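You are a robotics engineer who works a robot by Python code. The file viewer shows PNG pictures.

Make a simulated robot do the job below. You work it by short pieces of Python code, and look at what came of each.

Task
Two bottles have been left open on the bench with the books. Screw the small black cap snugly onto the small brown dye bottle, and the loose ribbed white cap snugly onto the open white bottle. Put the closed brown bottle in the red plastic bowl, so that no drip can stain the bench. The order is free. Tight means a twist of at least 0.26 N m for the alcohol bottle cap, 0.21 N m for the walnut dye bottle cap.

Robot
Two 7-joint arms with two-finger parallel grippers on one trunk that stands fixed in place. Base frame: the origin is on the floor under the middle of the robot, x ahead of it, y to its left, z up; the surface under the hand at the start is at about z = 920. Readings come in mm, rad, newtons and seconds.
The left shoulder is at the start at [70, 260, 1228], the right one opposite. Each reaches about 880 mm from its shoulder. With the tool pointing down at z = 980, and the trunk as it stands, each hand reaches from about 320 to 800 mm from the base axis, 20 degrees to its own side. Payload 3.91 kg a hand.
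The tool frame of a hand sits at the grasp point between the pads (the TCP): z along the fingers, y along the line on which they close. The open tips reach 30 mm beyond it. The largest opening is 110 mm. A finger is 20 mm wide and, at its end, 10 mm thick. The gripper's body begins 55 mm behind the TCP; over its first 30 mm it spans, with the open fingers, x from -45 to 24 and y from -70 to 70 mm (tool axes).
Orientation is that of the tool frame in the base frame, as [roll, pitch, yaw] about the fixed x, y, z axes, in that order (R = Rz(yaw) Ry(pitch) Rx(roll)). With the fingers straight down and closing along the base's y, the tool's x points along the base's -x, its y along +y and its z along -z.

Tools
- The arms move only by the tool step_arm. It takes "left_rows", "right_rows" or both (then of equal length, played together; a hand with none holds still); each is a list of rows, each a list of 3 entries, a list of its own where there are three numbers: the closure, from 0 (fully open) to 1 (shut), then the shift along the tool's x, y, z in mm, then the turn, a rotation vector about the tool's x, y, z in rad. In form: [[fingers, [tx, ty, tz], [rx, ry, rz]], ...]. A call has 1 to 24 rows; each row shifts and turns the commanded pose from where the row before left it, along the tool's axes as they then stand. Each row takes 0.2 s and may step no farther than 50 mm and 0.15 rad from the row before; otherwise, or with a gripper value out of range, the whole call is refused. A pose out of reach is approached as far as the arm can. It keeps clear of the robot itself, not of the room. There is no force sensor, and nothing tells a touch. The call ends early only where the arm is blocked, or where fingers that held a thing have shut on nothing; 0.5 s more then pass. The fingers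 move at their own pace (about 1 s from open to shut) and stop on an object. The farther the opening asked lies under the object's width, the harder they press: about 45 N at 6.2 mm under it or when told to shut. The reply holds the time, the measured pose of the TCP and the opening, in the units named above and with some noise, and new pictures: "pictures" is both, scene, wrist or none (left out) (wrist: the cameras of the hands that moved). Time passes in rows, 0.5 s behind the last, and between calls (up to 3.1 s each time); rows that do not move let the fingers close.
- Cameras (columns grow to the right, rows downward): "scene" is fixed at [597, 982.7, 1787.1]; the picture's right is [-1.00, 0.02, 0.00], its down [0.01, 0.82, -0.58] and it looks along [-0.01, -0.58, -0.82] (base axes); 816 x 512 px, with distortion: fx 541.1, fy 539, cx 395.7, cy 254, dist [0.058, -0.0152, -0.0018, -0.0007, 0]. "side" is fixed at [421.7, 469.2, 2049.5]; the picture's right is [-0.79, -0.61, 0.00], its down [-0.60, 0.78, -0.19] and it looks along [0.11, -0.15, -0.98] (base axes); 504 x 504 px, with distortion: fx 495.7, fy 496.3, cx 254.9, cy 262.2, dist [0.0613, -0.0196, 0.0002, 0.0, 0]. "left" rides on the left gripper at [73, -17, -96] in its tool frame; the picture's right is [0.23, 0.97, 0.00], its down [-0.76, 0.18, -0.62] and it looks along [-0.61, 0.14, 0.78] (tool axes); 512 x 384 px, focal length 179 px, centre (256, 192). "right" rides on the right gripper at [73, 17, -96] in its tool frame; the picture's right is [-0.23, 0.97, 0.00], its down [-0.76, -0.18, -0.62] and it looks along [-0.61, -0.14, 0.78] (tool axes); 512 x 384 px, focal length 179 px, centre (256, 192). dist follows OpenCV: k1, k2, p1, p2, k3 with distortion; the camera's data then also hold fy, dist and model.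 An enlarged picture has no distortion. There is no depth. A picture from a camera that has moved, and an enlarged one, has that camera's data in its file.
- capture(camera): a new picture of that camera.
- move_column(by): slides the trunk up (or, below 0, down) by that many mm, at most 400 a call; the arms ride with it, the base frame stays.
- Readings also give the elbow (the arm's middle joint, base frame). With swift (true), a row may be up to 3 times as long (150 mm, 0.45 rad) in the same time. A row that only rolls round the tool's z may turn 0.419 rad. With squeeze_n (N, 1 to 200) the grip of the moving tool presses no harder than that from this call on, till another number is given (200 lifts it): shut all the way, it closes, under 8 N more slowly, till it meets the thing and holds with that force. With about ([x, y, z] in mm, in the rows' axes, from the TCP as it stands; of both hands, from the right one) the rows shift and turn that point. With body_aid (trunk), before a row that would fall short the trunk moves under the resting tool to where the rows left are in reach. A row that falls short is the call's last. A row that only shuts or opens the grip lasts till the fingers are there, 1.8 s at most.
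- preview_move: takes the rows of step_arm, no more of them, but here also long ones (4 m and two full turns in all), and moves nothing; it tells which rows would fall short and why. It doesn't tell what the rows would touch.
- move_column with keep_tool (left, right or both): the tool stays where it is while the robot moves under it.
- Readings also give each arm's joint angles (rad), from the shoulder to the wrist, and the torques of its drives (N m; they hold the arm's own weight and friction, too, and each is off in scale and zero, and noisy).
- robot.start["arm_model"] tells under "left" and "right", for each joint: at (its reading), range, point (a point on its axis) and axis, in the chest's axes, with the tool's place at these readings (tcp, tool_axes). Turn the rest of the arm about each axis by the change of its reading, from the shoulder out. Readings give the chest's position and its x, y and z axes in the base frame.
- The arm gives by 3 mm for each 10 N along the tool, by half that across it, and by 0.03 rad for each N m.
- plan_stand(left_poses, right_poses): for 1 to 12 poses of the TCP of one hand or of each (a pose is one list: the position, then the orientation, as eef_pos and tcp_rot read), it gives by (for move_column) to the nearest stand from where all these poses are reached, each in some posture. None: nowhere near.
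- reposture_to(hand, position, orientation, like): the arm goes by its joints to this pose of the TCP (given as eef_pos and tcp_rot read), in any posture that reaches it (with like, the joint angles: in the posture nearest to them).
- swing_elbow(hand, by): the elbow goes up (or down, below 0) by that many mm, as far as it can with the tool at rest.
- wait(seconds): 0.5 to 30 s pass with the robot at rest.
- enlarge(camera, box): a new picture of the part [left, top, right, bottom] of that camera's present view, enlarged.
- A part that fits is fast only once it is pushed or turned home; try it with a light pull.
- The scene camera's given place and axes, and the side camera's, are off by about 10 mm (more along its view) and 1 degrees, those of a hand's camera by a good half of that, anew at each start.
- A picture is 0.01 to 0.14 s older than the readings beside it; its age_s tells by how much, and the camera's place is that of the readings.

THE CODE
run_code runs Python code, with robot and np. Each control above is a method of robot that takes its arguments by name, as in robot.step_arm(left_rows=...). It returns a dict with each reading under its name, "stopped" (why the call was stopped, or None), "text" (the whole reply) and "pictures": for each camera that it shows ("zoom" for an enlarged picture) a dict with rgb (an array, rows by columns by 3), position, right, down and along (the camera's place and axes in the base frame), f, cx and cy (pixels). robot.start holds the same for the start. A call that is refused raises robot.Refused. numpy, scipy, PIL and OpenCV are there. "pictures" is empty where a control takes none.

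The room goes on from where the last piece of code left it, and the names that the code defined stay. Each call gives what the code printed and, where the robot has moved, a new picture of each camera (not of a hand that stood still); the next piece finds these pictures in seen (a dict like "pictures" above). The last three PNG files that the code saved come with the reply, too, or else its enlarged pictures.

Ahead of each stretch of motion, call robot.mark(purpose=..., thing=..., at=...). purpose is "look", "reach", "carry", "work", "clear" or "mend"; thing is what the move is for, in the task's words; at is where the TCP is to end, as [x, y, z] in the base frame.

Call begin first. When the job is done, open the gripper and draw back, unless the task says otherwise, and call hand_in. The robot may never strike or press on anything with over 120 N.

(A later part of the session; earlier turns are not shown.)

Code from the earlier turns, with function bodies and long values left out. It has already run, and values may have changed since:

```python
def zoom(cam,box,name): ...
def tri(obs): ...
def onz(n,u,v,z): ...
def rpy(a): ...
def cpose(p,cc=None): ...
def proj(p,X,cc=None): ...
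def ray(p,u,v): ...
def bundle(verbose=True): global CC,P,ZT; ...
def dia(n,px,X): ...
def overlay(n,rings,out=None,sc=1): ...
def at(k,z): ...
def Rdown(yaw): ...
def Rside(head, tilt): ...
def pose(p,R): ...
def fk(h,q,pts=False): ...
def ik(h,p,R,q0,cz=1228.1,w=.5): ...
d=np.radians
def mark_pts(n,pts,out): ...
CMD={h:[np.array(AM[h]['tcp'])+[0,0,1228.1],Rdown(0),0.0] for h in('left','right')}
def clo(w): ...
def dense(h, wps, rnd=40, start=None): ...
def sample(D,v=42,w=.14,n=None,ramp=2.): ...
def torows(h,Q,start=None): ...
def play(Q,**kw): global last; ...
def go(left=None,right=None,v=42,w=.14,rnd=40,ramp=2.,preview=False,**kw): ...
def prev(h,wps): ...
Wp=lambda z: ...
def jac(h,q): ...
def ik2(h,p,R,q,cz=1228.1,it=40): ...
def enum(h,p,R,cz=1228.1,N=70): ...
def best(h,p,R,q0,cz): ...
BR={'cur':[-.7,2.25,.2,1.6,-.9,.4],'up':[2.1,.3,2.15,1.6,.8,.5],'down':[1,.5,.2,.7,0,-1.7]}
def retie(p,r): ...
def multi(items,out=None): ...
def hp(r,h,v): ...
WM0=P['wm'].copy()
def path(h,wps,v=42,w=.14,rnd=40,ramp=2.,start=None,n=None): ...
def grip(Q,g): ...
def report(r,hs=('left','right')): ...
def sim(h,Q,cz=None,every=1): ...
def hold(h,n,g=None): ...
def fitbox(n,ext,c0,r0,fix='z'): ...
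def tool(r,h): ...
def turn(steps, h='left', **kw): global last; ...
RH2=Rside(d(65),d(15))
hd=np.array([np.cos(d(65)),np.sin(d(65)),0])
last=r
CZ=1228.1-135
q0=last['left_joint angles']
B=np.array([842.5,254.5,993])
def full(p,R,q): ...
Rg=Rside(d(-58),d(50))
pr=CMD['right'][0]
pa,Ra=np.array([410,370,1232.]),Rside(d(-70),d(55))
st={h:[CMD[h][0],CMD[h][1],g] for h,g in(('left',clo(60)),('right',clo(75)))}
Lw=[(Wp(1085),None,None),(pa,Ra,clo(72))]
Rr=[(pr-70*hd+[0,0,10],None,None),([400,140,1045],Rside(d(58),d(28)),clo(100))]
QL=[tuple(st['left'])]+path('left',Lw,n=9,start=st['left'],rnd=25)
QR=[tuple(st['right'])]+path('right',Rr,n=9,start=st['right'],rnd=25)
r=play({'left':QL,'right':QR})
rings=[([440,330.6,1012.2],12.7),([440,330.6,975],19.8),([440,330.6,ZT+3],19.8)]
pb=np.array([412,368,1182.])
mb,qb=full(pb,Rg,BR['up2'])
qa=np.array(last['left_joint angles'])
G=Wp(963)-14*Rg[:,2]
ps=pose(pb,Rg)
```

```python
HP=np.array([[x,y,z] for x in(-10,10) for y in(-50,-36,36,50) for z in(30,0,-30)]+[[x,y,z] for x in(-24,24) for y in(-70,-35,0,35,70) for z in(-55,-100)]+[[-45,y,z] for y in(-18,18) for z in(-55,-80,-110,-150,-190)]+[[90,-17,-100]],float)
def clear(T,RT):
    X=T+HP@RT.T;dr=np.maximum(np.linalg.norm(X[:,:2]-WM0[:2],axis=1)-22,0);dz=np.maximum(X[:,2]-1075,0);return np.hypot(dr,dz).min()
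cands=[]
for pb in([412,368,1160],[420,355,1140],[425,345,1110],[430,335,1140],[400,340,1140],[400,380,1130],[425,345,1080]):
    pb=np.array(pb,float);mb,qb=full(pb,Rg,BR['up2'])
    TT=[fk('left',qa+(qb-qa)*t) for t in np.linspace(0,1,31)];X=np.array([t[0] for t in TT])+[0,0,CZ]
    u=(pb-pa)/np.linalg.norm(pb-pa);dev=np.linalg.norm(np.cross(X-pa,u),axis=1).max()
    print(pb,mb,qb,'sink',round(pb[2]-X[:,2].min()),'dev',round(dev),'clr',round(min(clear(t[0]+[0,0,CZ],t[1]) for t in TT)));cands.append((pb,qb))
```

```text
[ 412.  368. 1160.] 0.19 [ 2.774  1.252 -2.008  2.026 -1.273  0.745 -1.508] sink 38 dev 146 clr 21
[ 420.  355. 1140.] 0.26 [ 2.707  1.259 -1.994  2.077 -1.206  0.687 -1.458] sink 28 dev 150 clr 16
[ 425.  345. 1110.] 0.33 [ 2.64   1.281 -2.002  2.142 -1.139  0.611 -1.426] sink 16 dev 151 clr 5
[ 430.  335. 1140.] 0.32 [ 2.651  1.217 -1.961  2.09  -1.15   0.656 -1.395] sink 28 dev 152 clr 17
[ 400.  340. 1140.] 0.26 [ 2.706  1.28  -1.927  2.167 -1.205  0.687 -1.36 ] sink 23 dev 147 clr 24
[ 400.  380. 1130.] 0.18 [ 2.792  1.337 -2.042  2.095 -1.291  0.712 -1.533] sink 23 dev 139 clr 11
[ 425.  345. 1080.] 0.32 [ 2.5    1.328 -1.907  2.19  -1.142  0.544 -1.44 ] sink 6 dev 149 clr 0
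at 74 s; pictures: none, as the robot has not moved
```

```python
cands=[]
for x in(360,380,400):
 for y in(300,330):
  for z in(1150,1180):
    pb=np.array([x,y,z],float);Rb_=Rside(d(-66),d(52));mb,qb=full(pb,Rb_,BR['up2'])
    TT=[fk('left',qa+(qb-qa)*t) for t in np.linspace(0,1,31)];X=np.array([t[0] for t in TT])+[0,0,CZ]
    u=(pb-pa)/np.linalg.norm(pb-pa);dev=max(np.linalg.norm(v-pa-u*np.clip((v-pa)@u,0,np.linalg.norm(pb-pa))) for v in X)
    print(len(cands),pb,mb,qb,'sink',round(pb[2]-X[:,2].min()),'dev',round(dev),'clr',round(min(clear(t[0]+[0,0,CZ],t[1]) for t in TT)));cands.append((pb,qb))
```

```text
0 [ 360.  300. 1150.] 0.24 [ 2.564  1.249 -1.643  2.268 -1.221  0.79  -1.272] sink 14 dev 133 clr 55
1 [ 360.  300. 1180.] 0.26 [ 2.71   1.198 -1.766  2.194 -1.209  0.85  -1.287] sink 30 dev 134 clr 61
2 [ 360.  330. 1150.] 0.22 [ 2.751  1.285 -1.872  2.213 -1.25   0.83  -1.408] sink 19 dev 138 clr 47
3 [ 360.  330. 1180.] 0.18 [ 2.789  1.232 -1.861  2.137 -1.288  0.885 -1.427] sink 34 dev 141 clr 55
4 [ 380.  300. 1150.] 0.3 [ 2.629  1.212 -1.797  2.212 -1.165  0.765 -1.32 ] sink 20 dev 137 clr 45
5 [ 380.  300. 1180.] 0.27 [ 2.693  1.165 -1.813  2.139 -1.192  0.826 -1.335] sink 35 dev 135 clr 53
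6 [ 380.  330. 1150.] 0.24 [ 2.726  1.249 -1.913  2.157 -1.225  0.804 -1.45 ] sink 23 dev 143 clr 39
7 [ 380.  330. 1180.] 0.2 [ 2.765  1.198 -1.902  2.083 -1.264  0.861 -1.469] sink 39 dev 145 clr 47
8 [ 400.  300. 1150.] 0.33 [ 2.634  1.174 -1.871  2.154 -1.133  0.746 -1.366] sink 24 dev 140 clr 37
9 [ 400.  300. 1180.] 0.29 [ 2.674  1.131 -1.856  2.082 -1.173  0.807 -1.381] sink 40 dev 138 clr 46
10 [ 400.  330. 1150.] 0.27 [ 2.7    1.211 -1.949  2.1   -1.199  0.784 -1.49 ] sink 28 dev 147 clr 31
11 [ 400.  330. 1180.] 0.23 [ 2.74   1.162 -1.94   2.027 -1.239  0.843 -1.509] sink 44 dev 147 clr 40
at 74 s; pictures: none, as the robot has not moved
```

```python
pb,qb=cands[4];ps=pose(pb,Rb_)
r=robot.reposture_to(hand='left',position=ps[:3],orientation=ps[3:],like=qb.tolist());last=r
CMD['left']=[pb,Rb_,CMD['left'][2]];report(r)
Rf=Rside(d(-15),d(50));F=np.array([841,255,966])-14*Rf[:,2]
prev('left',[(G-45*Rg[:,2]+[0,0,45],Rg),(G,Rg),(G+[0,0,50],Rg),([690,285,1066],Rf),(F+[0,0,90],Rf),(F,Rf)])
sim('left',path('left',[(G-45*Rg[:,2]+[0,0,45],Rg,None),(G,Rg,None),(G+[0,0,50],Rg,None),([690,285,1066],Rf,None),(F+[0,0,90],Rf,None),(F,Rf,None)],rnd=5),every=2)
```

```text
t 79.6 stopped None chest [0.8, 0.1, 1093.3]
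left [ 380.1  300.  1150.1] err [ 0.1 -0.   0.1] [ 0.001  0.001 -0.002] eef err [-0.1 -0.2 -0.2] w 72.9
   q [2.553, 1.215, -1.696, 2.21, -1.208, 0.763, -1.325] tq [11.09, -11.55, 4.24, -3.48, 0.84, -0.5, -0.08] elb [162.4, 606.6, 1223.9]
right [ 400.2  139.6 1044.2] err [ 0.2 -0.4 -0.8] [ 0.001 -0.001  0.002] eef err [ 0.2 -1.  -0.3] w 99.0
   q [1.932, 0.037, -1.503, 2.253, -1.018, -0.696, -0.408] tq [13.4, 2.22, 5.8, -1.52, 0.83, -1.09, 0.07] elb [423.9, -243.1, 1228.1]
every row is in reach
0 [ 384.  306. 1141.] [ 2.54  1.24 -1.71  2.22 -1.21  0.74 -1.34] [ 160.  607. 1218.]
2 [ 407.  343. 1084.] [ 2.45  1.35 -1.79  2.22 -1.2   0.59 -1.45] [ 147.  622. 1176.]
4 [ 428.  350. 1011.] [ 2.29  1.4  -1.89  2.25 -1.07  0.4  -1.52] [ 146.  628. 1147.]
6 [ 436.  338. 1022.] [ 2.3   1.36 -1.88  2.24 -1.05  0.4  -1.48] [ 158.  623. 1159.]
8 [ 515.  321. 1037.] [ 2.24  1.16 -1.9   2.09 -0.99  0.23 -1.27] [ 216.  595. 1197.]
10 [ 596.  305. 1050.] [ 2.19  0.95 -1.91  1.89 -0.98  0.1  -1.08] [ 275.  550. 1227.]
12 [ 676.  288. 1064.] [ 2.14  0.72 -1.92  1.61 -1.    0.03 -0.93] [ 331.  487. 1249.]
14 [ 757.  272. 1066.] [ 2.06  0.51 -1.96  1.2  -0.95  0.14 -1.04] [ 379.  419. 1245.]
16 [ 832.  257. 1059.] [ 1.94  0.21 -2.09  0.55 -0.89  0.44 -1.22] [ 426.  310. 1214.]
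18 [832. 257. 987.] [ 1.84  0.29 -2.    0.72 -0.82  0.26 -1.2 ] [ 431.  341. 1179.]
19 [832. 257. 977.] [ 1.82  0.3  -2.    0.73 -0.81  0.24 -1.2 ] [ 431.  344. 1174.]
at 80 s; pictures: scene, left, side
```

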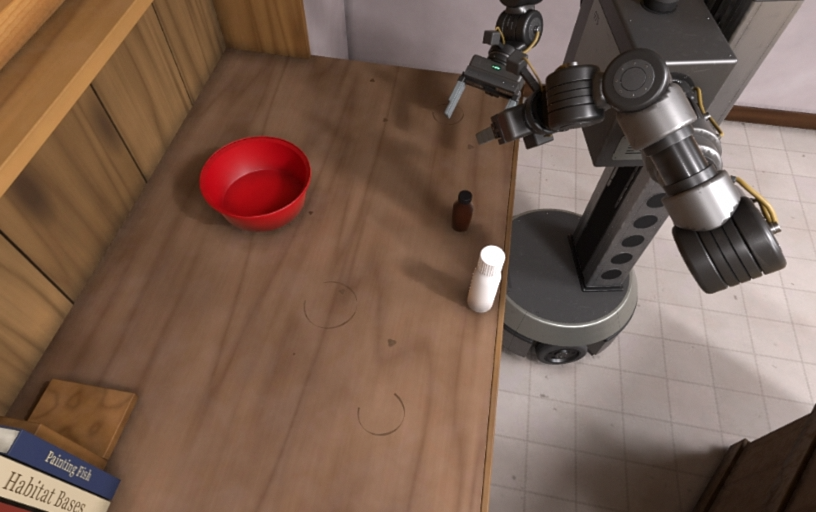

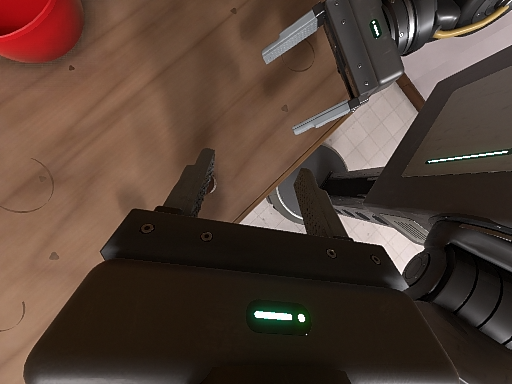

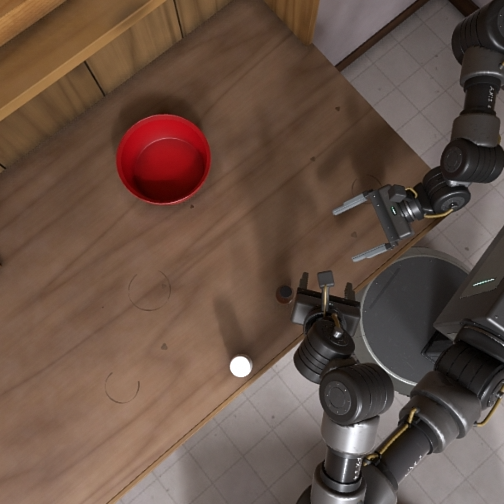

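```python
Rg=Rside(d(-53),d(50));G=Wp(963)-14*Rg[:,2]
Q=grip(path('left',[(G-35*Rg[:,2]+[0,0,50],Rg,clo(72)),(G,Rg,clo(62))],v=36,rnd=25),1)
print(robot.preview_move(left_rows=torows('left',Q))['text'],min(clear(p,R) for p,R,g in Q))
r=play({'left':Q},squeeze_n=30)
multi([('left',[176,110,336,230],'l32'),('right',[150,20,290,145],'r32'),('scene',[420,160,520,260],'s32')])
```

```text
every row is in reach 36.01494218916499
t 82.7 stopped None chest [0.6, 0.1, 1093.5]
left [434.7 338.  973.4] err [ 0.1  0.2 -0.3] [-0.003  0.001  0.002] eef err [-0.9  0.1 -1.1] w 39.6
   q [2.196, 1.398, -1.929, 2.307, -0.977, 0.223, -1.443] tq [12.19, -8.34, 5.43, -1.69, 0.95, -0.37, -0.09] elb [149.4, 626.2, 1137.4]
at 83 s; pictures: scene, left, side, l32.png, r32.png, s32.png
```

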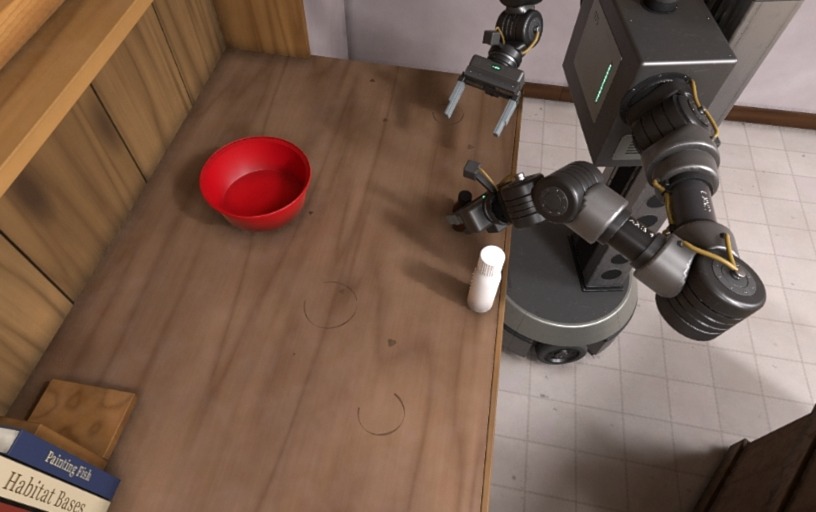

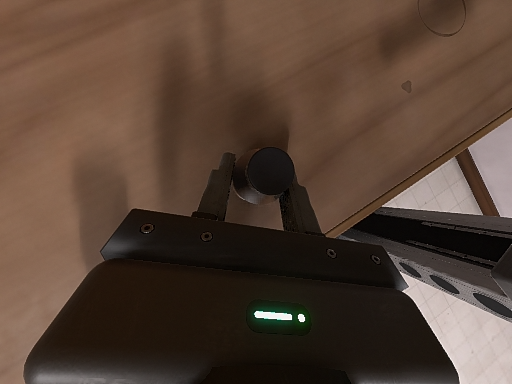

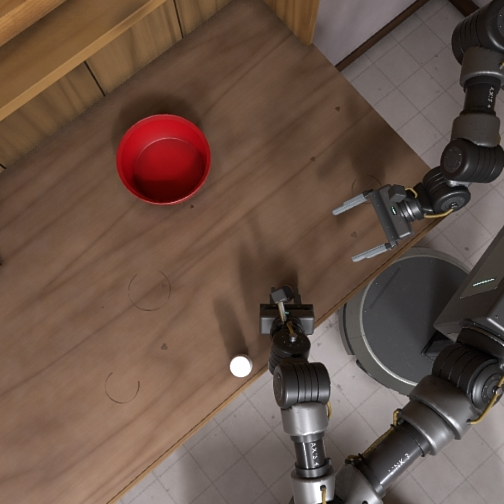

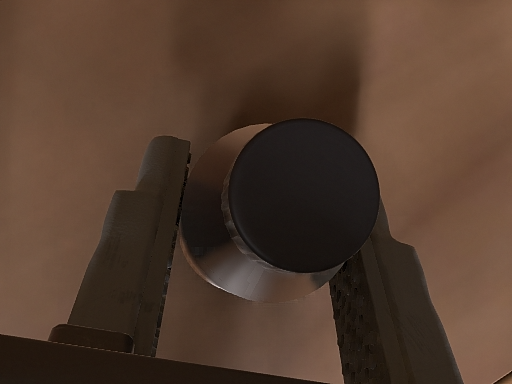

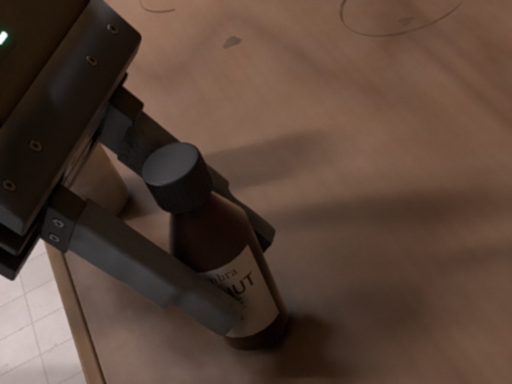

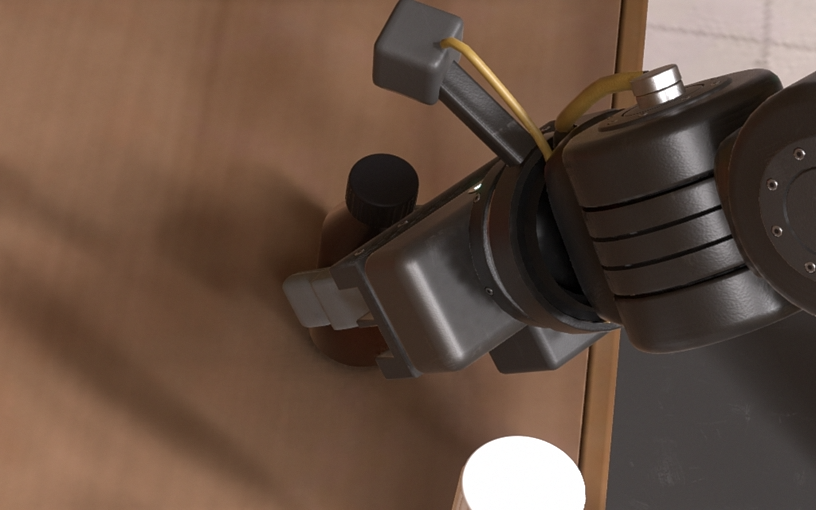

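```python
F=np.array([841,255,963])-14*Rf[:,2]
Lw=[(G+[0,0,55],Rg,1),([680,287,1066],Rf,1),(F+[0,0,93],Rf,1),(F+[0,0,18],Rf,1)]
Q=go(left=Lw,v=38,ramp=3,rnd=35,preview=True)
robot.mark(purpose='carry',thing='closed brown bottle',at=(F+[0,0,3]).tolist())
r=play(Q)
multi([('left',[100,30,420,270],'l33'),('side',[105,100,225,220],'d33'),('scene',[185,100,345,240],'s33')])
rings=[(B,107),([*B[:2],ZT+3],83)]
overlay('l33',rings,'a.png',2);
```

```text
rows 17
every row is in reach
t 86.5 stopped None chest [0.9, -0.1, 1093.2]
left [832.1 256.9 992.4] err [-0.2 -0.4  0.7] [-0.002 -0.001  0.001] eef err [-1.2 -0.2 -0.2] w 39.6
   q [1.855, 0.288, -2.033, 0.724, -0.805, 0.276, -1.176] tq [35.76, 0.01, 3.77, -2.73, 1.13, -0.7, -0.01] elb [430.8, 343.7, 1184.3]
at 87 s; pictures: scene, left, side, d33.png, s33.png, a.png
```

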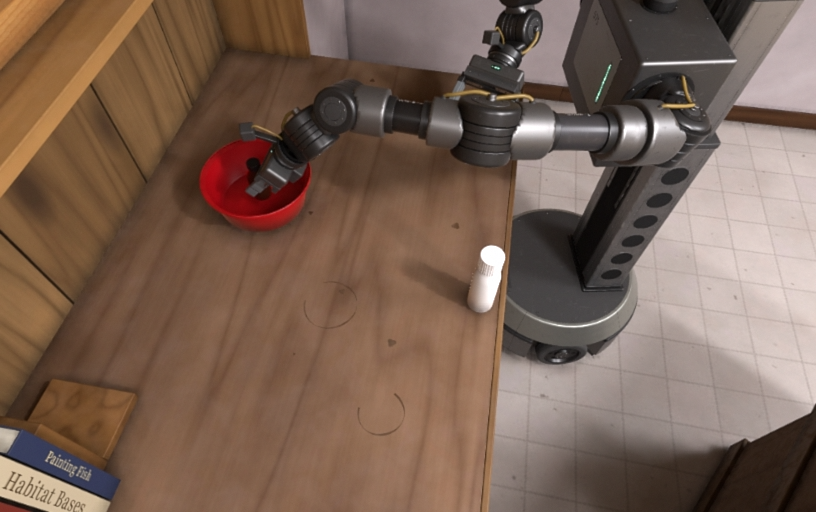

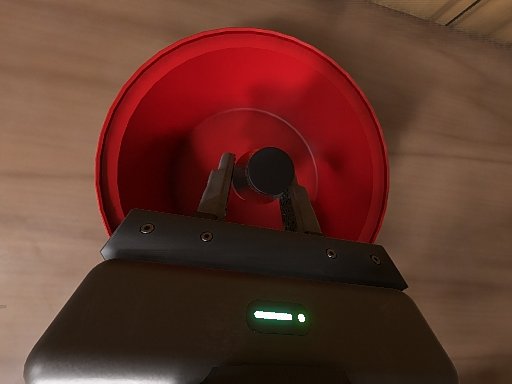

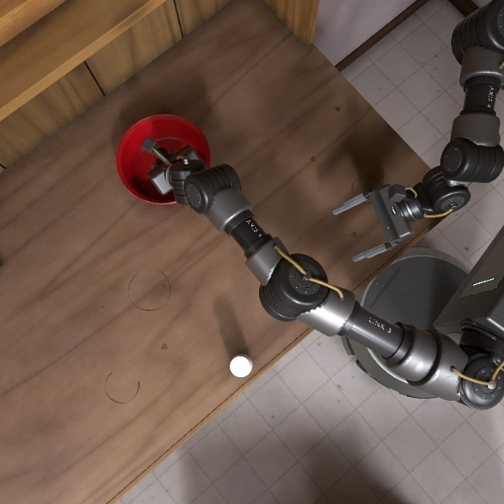

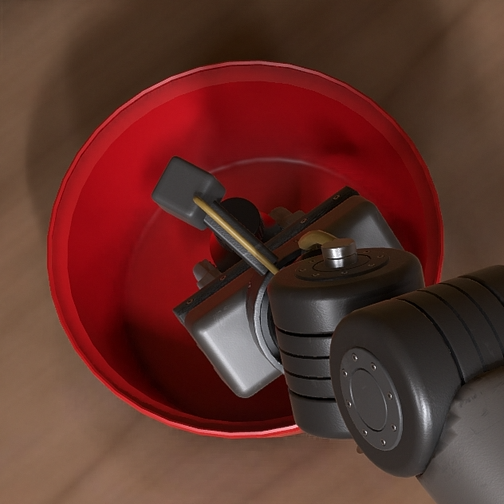

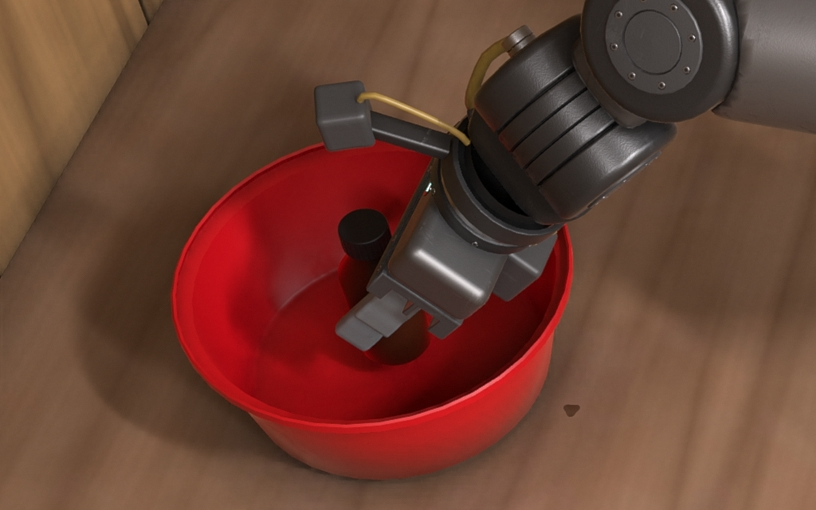

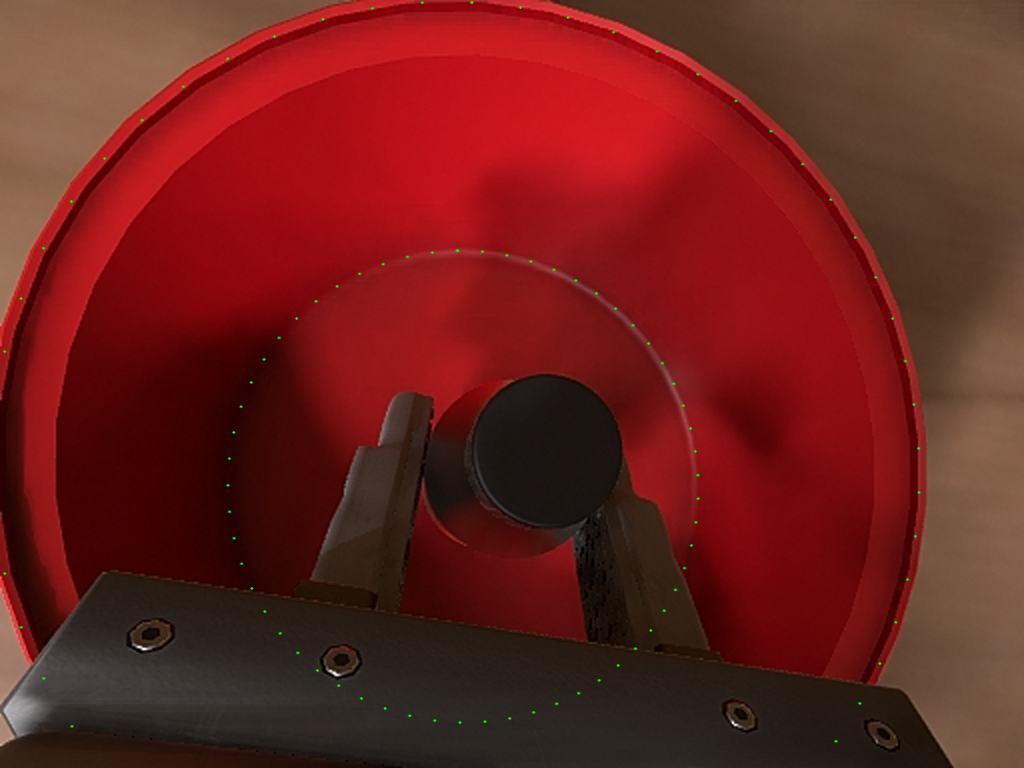

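```python
tq0=last['left_joint torques'][0]
r=go(left=[(F+[0,0,1.5],None,1)],v=7,ramp=1.5)
print(tq0-r['left_joint torques'][0])
multi([('scene',[215,140,305,220],'s34')])
```

```text
rows 4
t 87.7 stopped None chest [-0.2, -0.9, 1093.0]
left [831.9 257.7 977.1] err [-0.4  0.3  1.8] [-0.    -0.003  0.001] eef err [-0.2  0.8  2.2] w 39.6
   q [1.833, 0.302, -2.026, 0.75, -0.785, 0.246, -1.173] tq [31.74, -0.62, 3.17, -2.27, 0.51, -0.1, -0.06] elb [430.4, 348.6, 1176.9]
4.02
at 88 s; pictures: scene, left, side, s34.png
```

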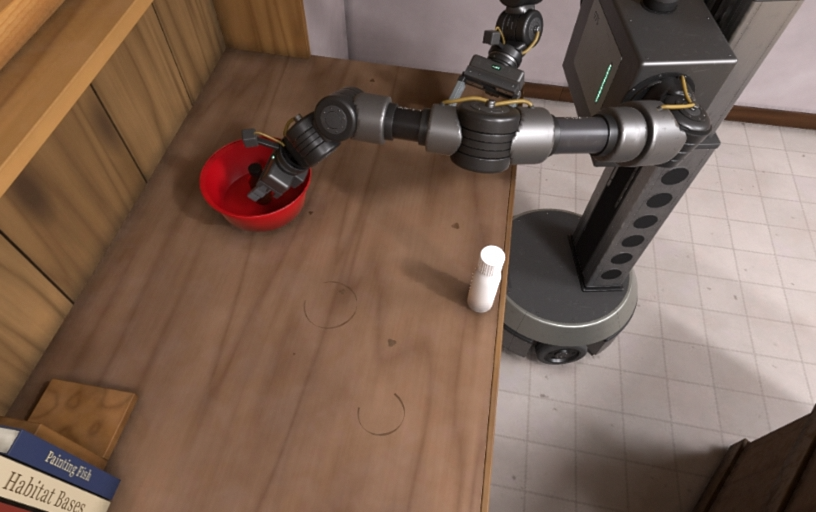

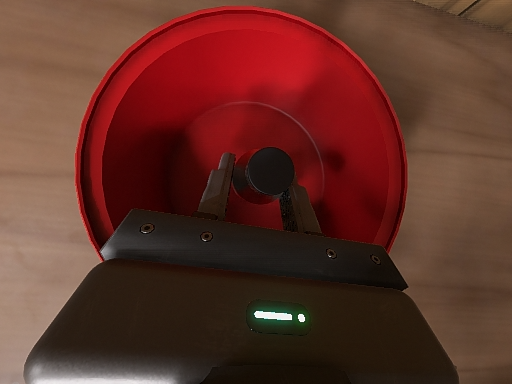

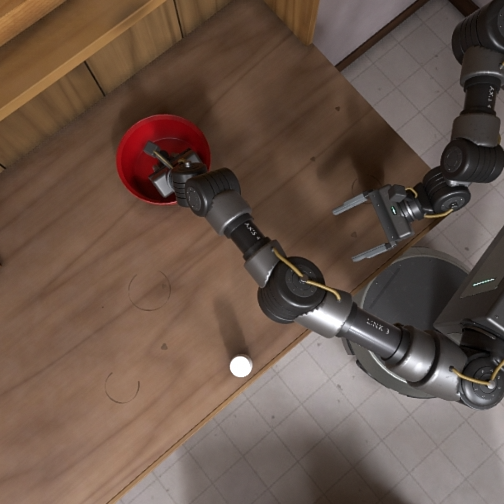

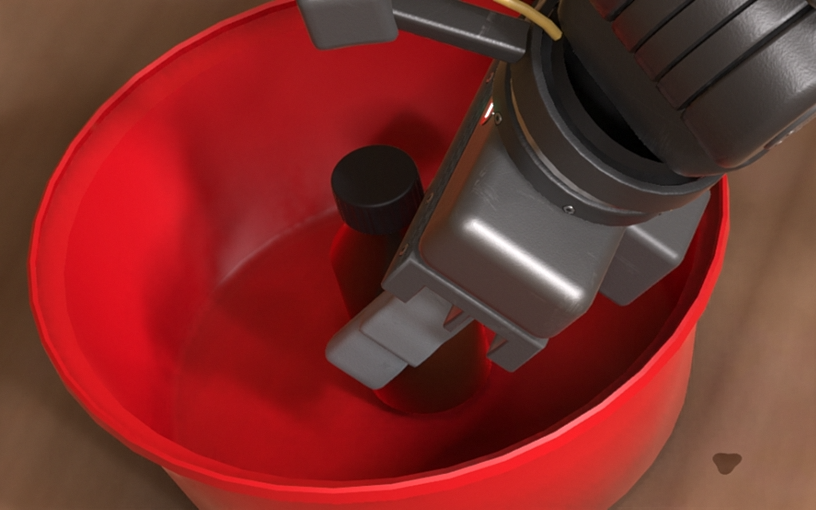

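```python
E=np.array([660,300,1130.])
robot.mark(purpose='clear',thing='closed brown bottle',at=E.tolist())
p=CMD['left'][0];st=[p,Rf,clo(72)]
Q=[tuple(st)]+path('left',[(p-90*Rf[:,2]+[0,0,12],None,None),(E,None,clo(100))],start=st,rnd=35)
r=play({'left':Q})
multi([('scene',[185,120,325,240],'s35'),('side',[105,100,225,220],'d35'),('scene',[420,210,530,320],'s36')])
overlay('s36',[([*WM0[:2],1074],19.5),([*WM0[:2],ZT+3],22.5)],'s36.png')
for n in('s35','d35'): overlay(n,[([841,255,1015.5],12.7)],n+'.png')
```

```text
t 90.5 stopped None chest [-0.1, -1.0, 1092.8]
left [ 659.8  299.6 1131.6] err [-0.2 -0.4  1.6] [ 0.001 -0.001  0.003] eef err [ 0.2 -1.3  1.1] w 98.4
   q [2.26, 0.709, -1.885, 1.564, -1.136, 0.115, -0.908] tq [24.44, -5.55, 5.47, -3.01, 0.77, -0.64, -0.08] elb [310.9, 483.7, 1280.8]
at 90 s; pictures: scene, left, side, s36.png, s35.png, d35.png
```

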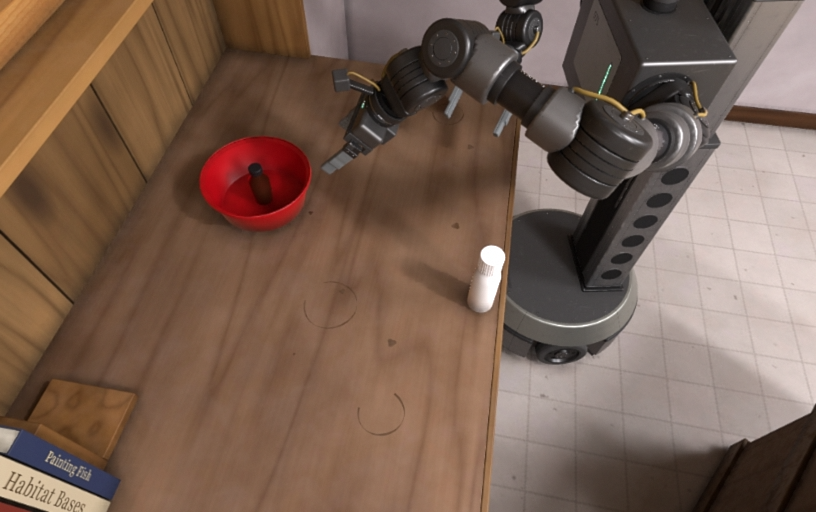

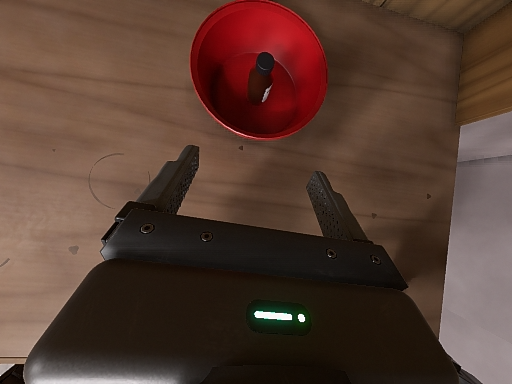

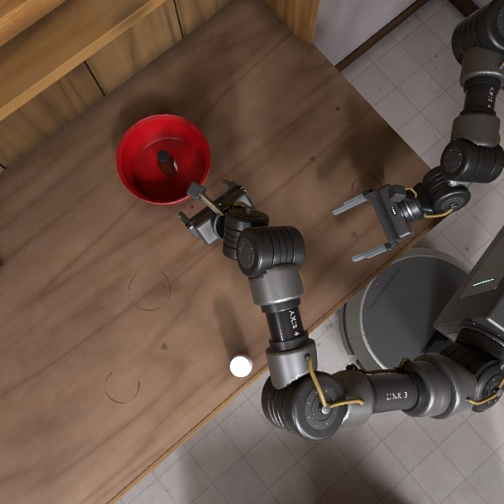

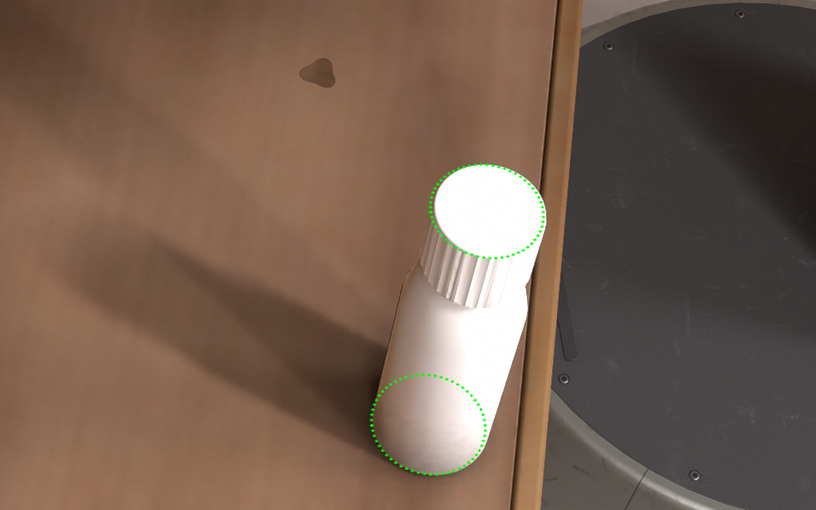

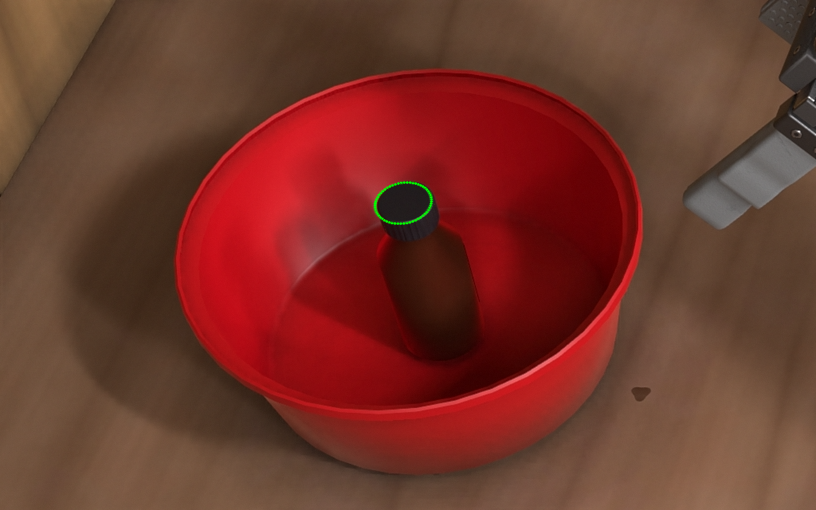

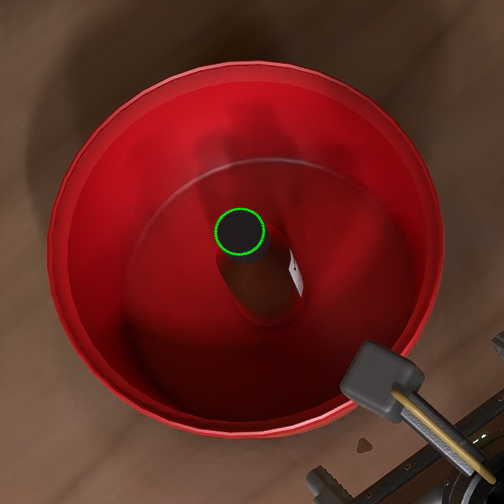

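Request:
hand_in()

```text
Handed in.
```

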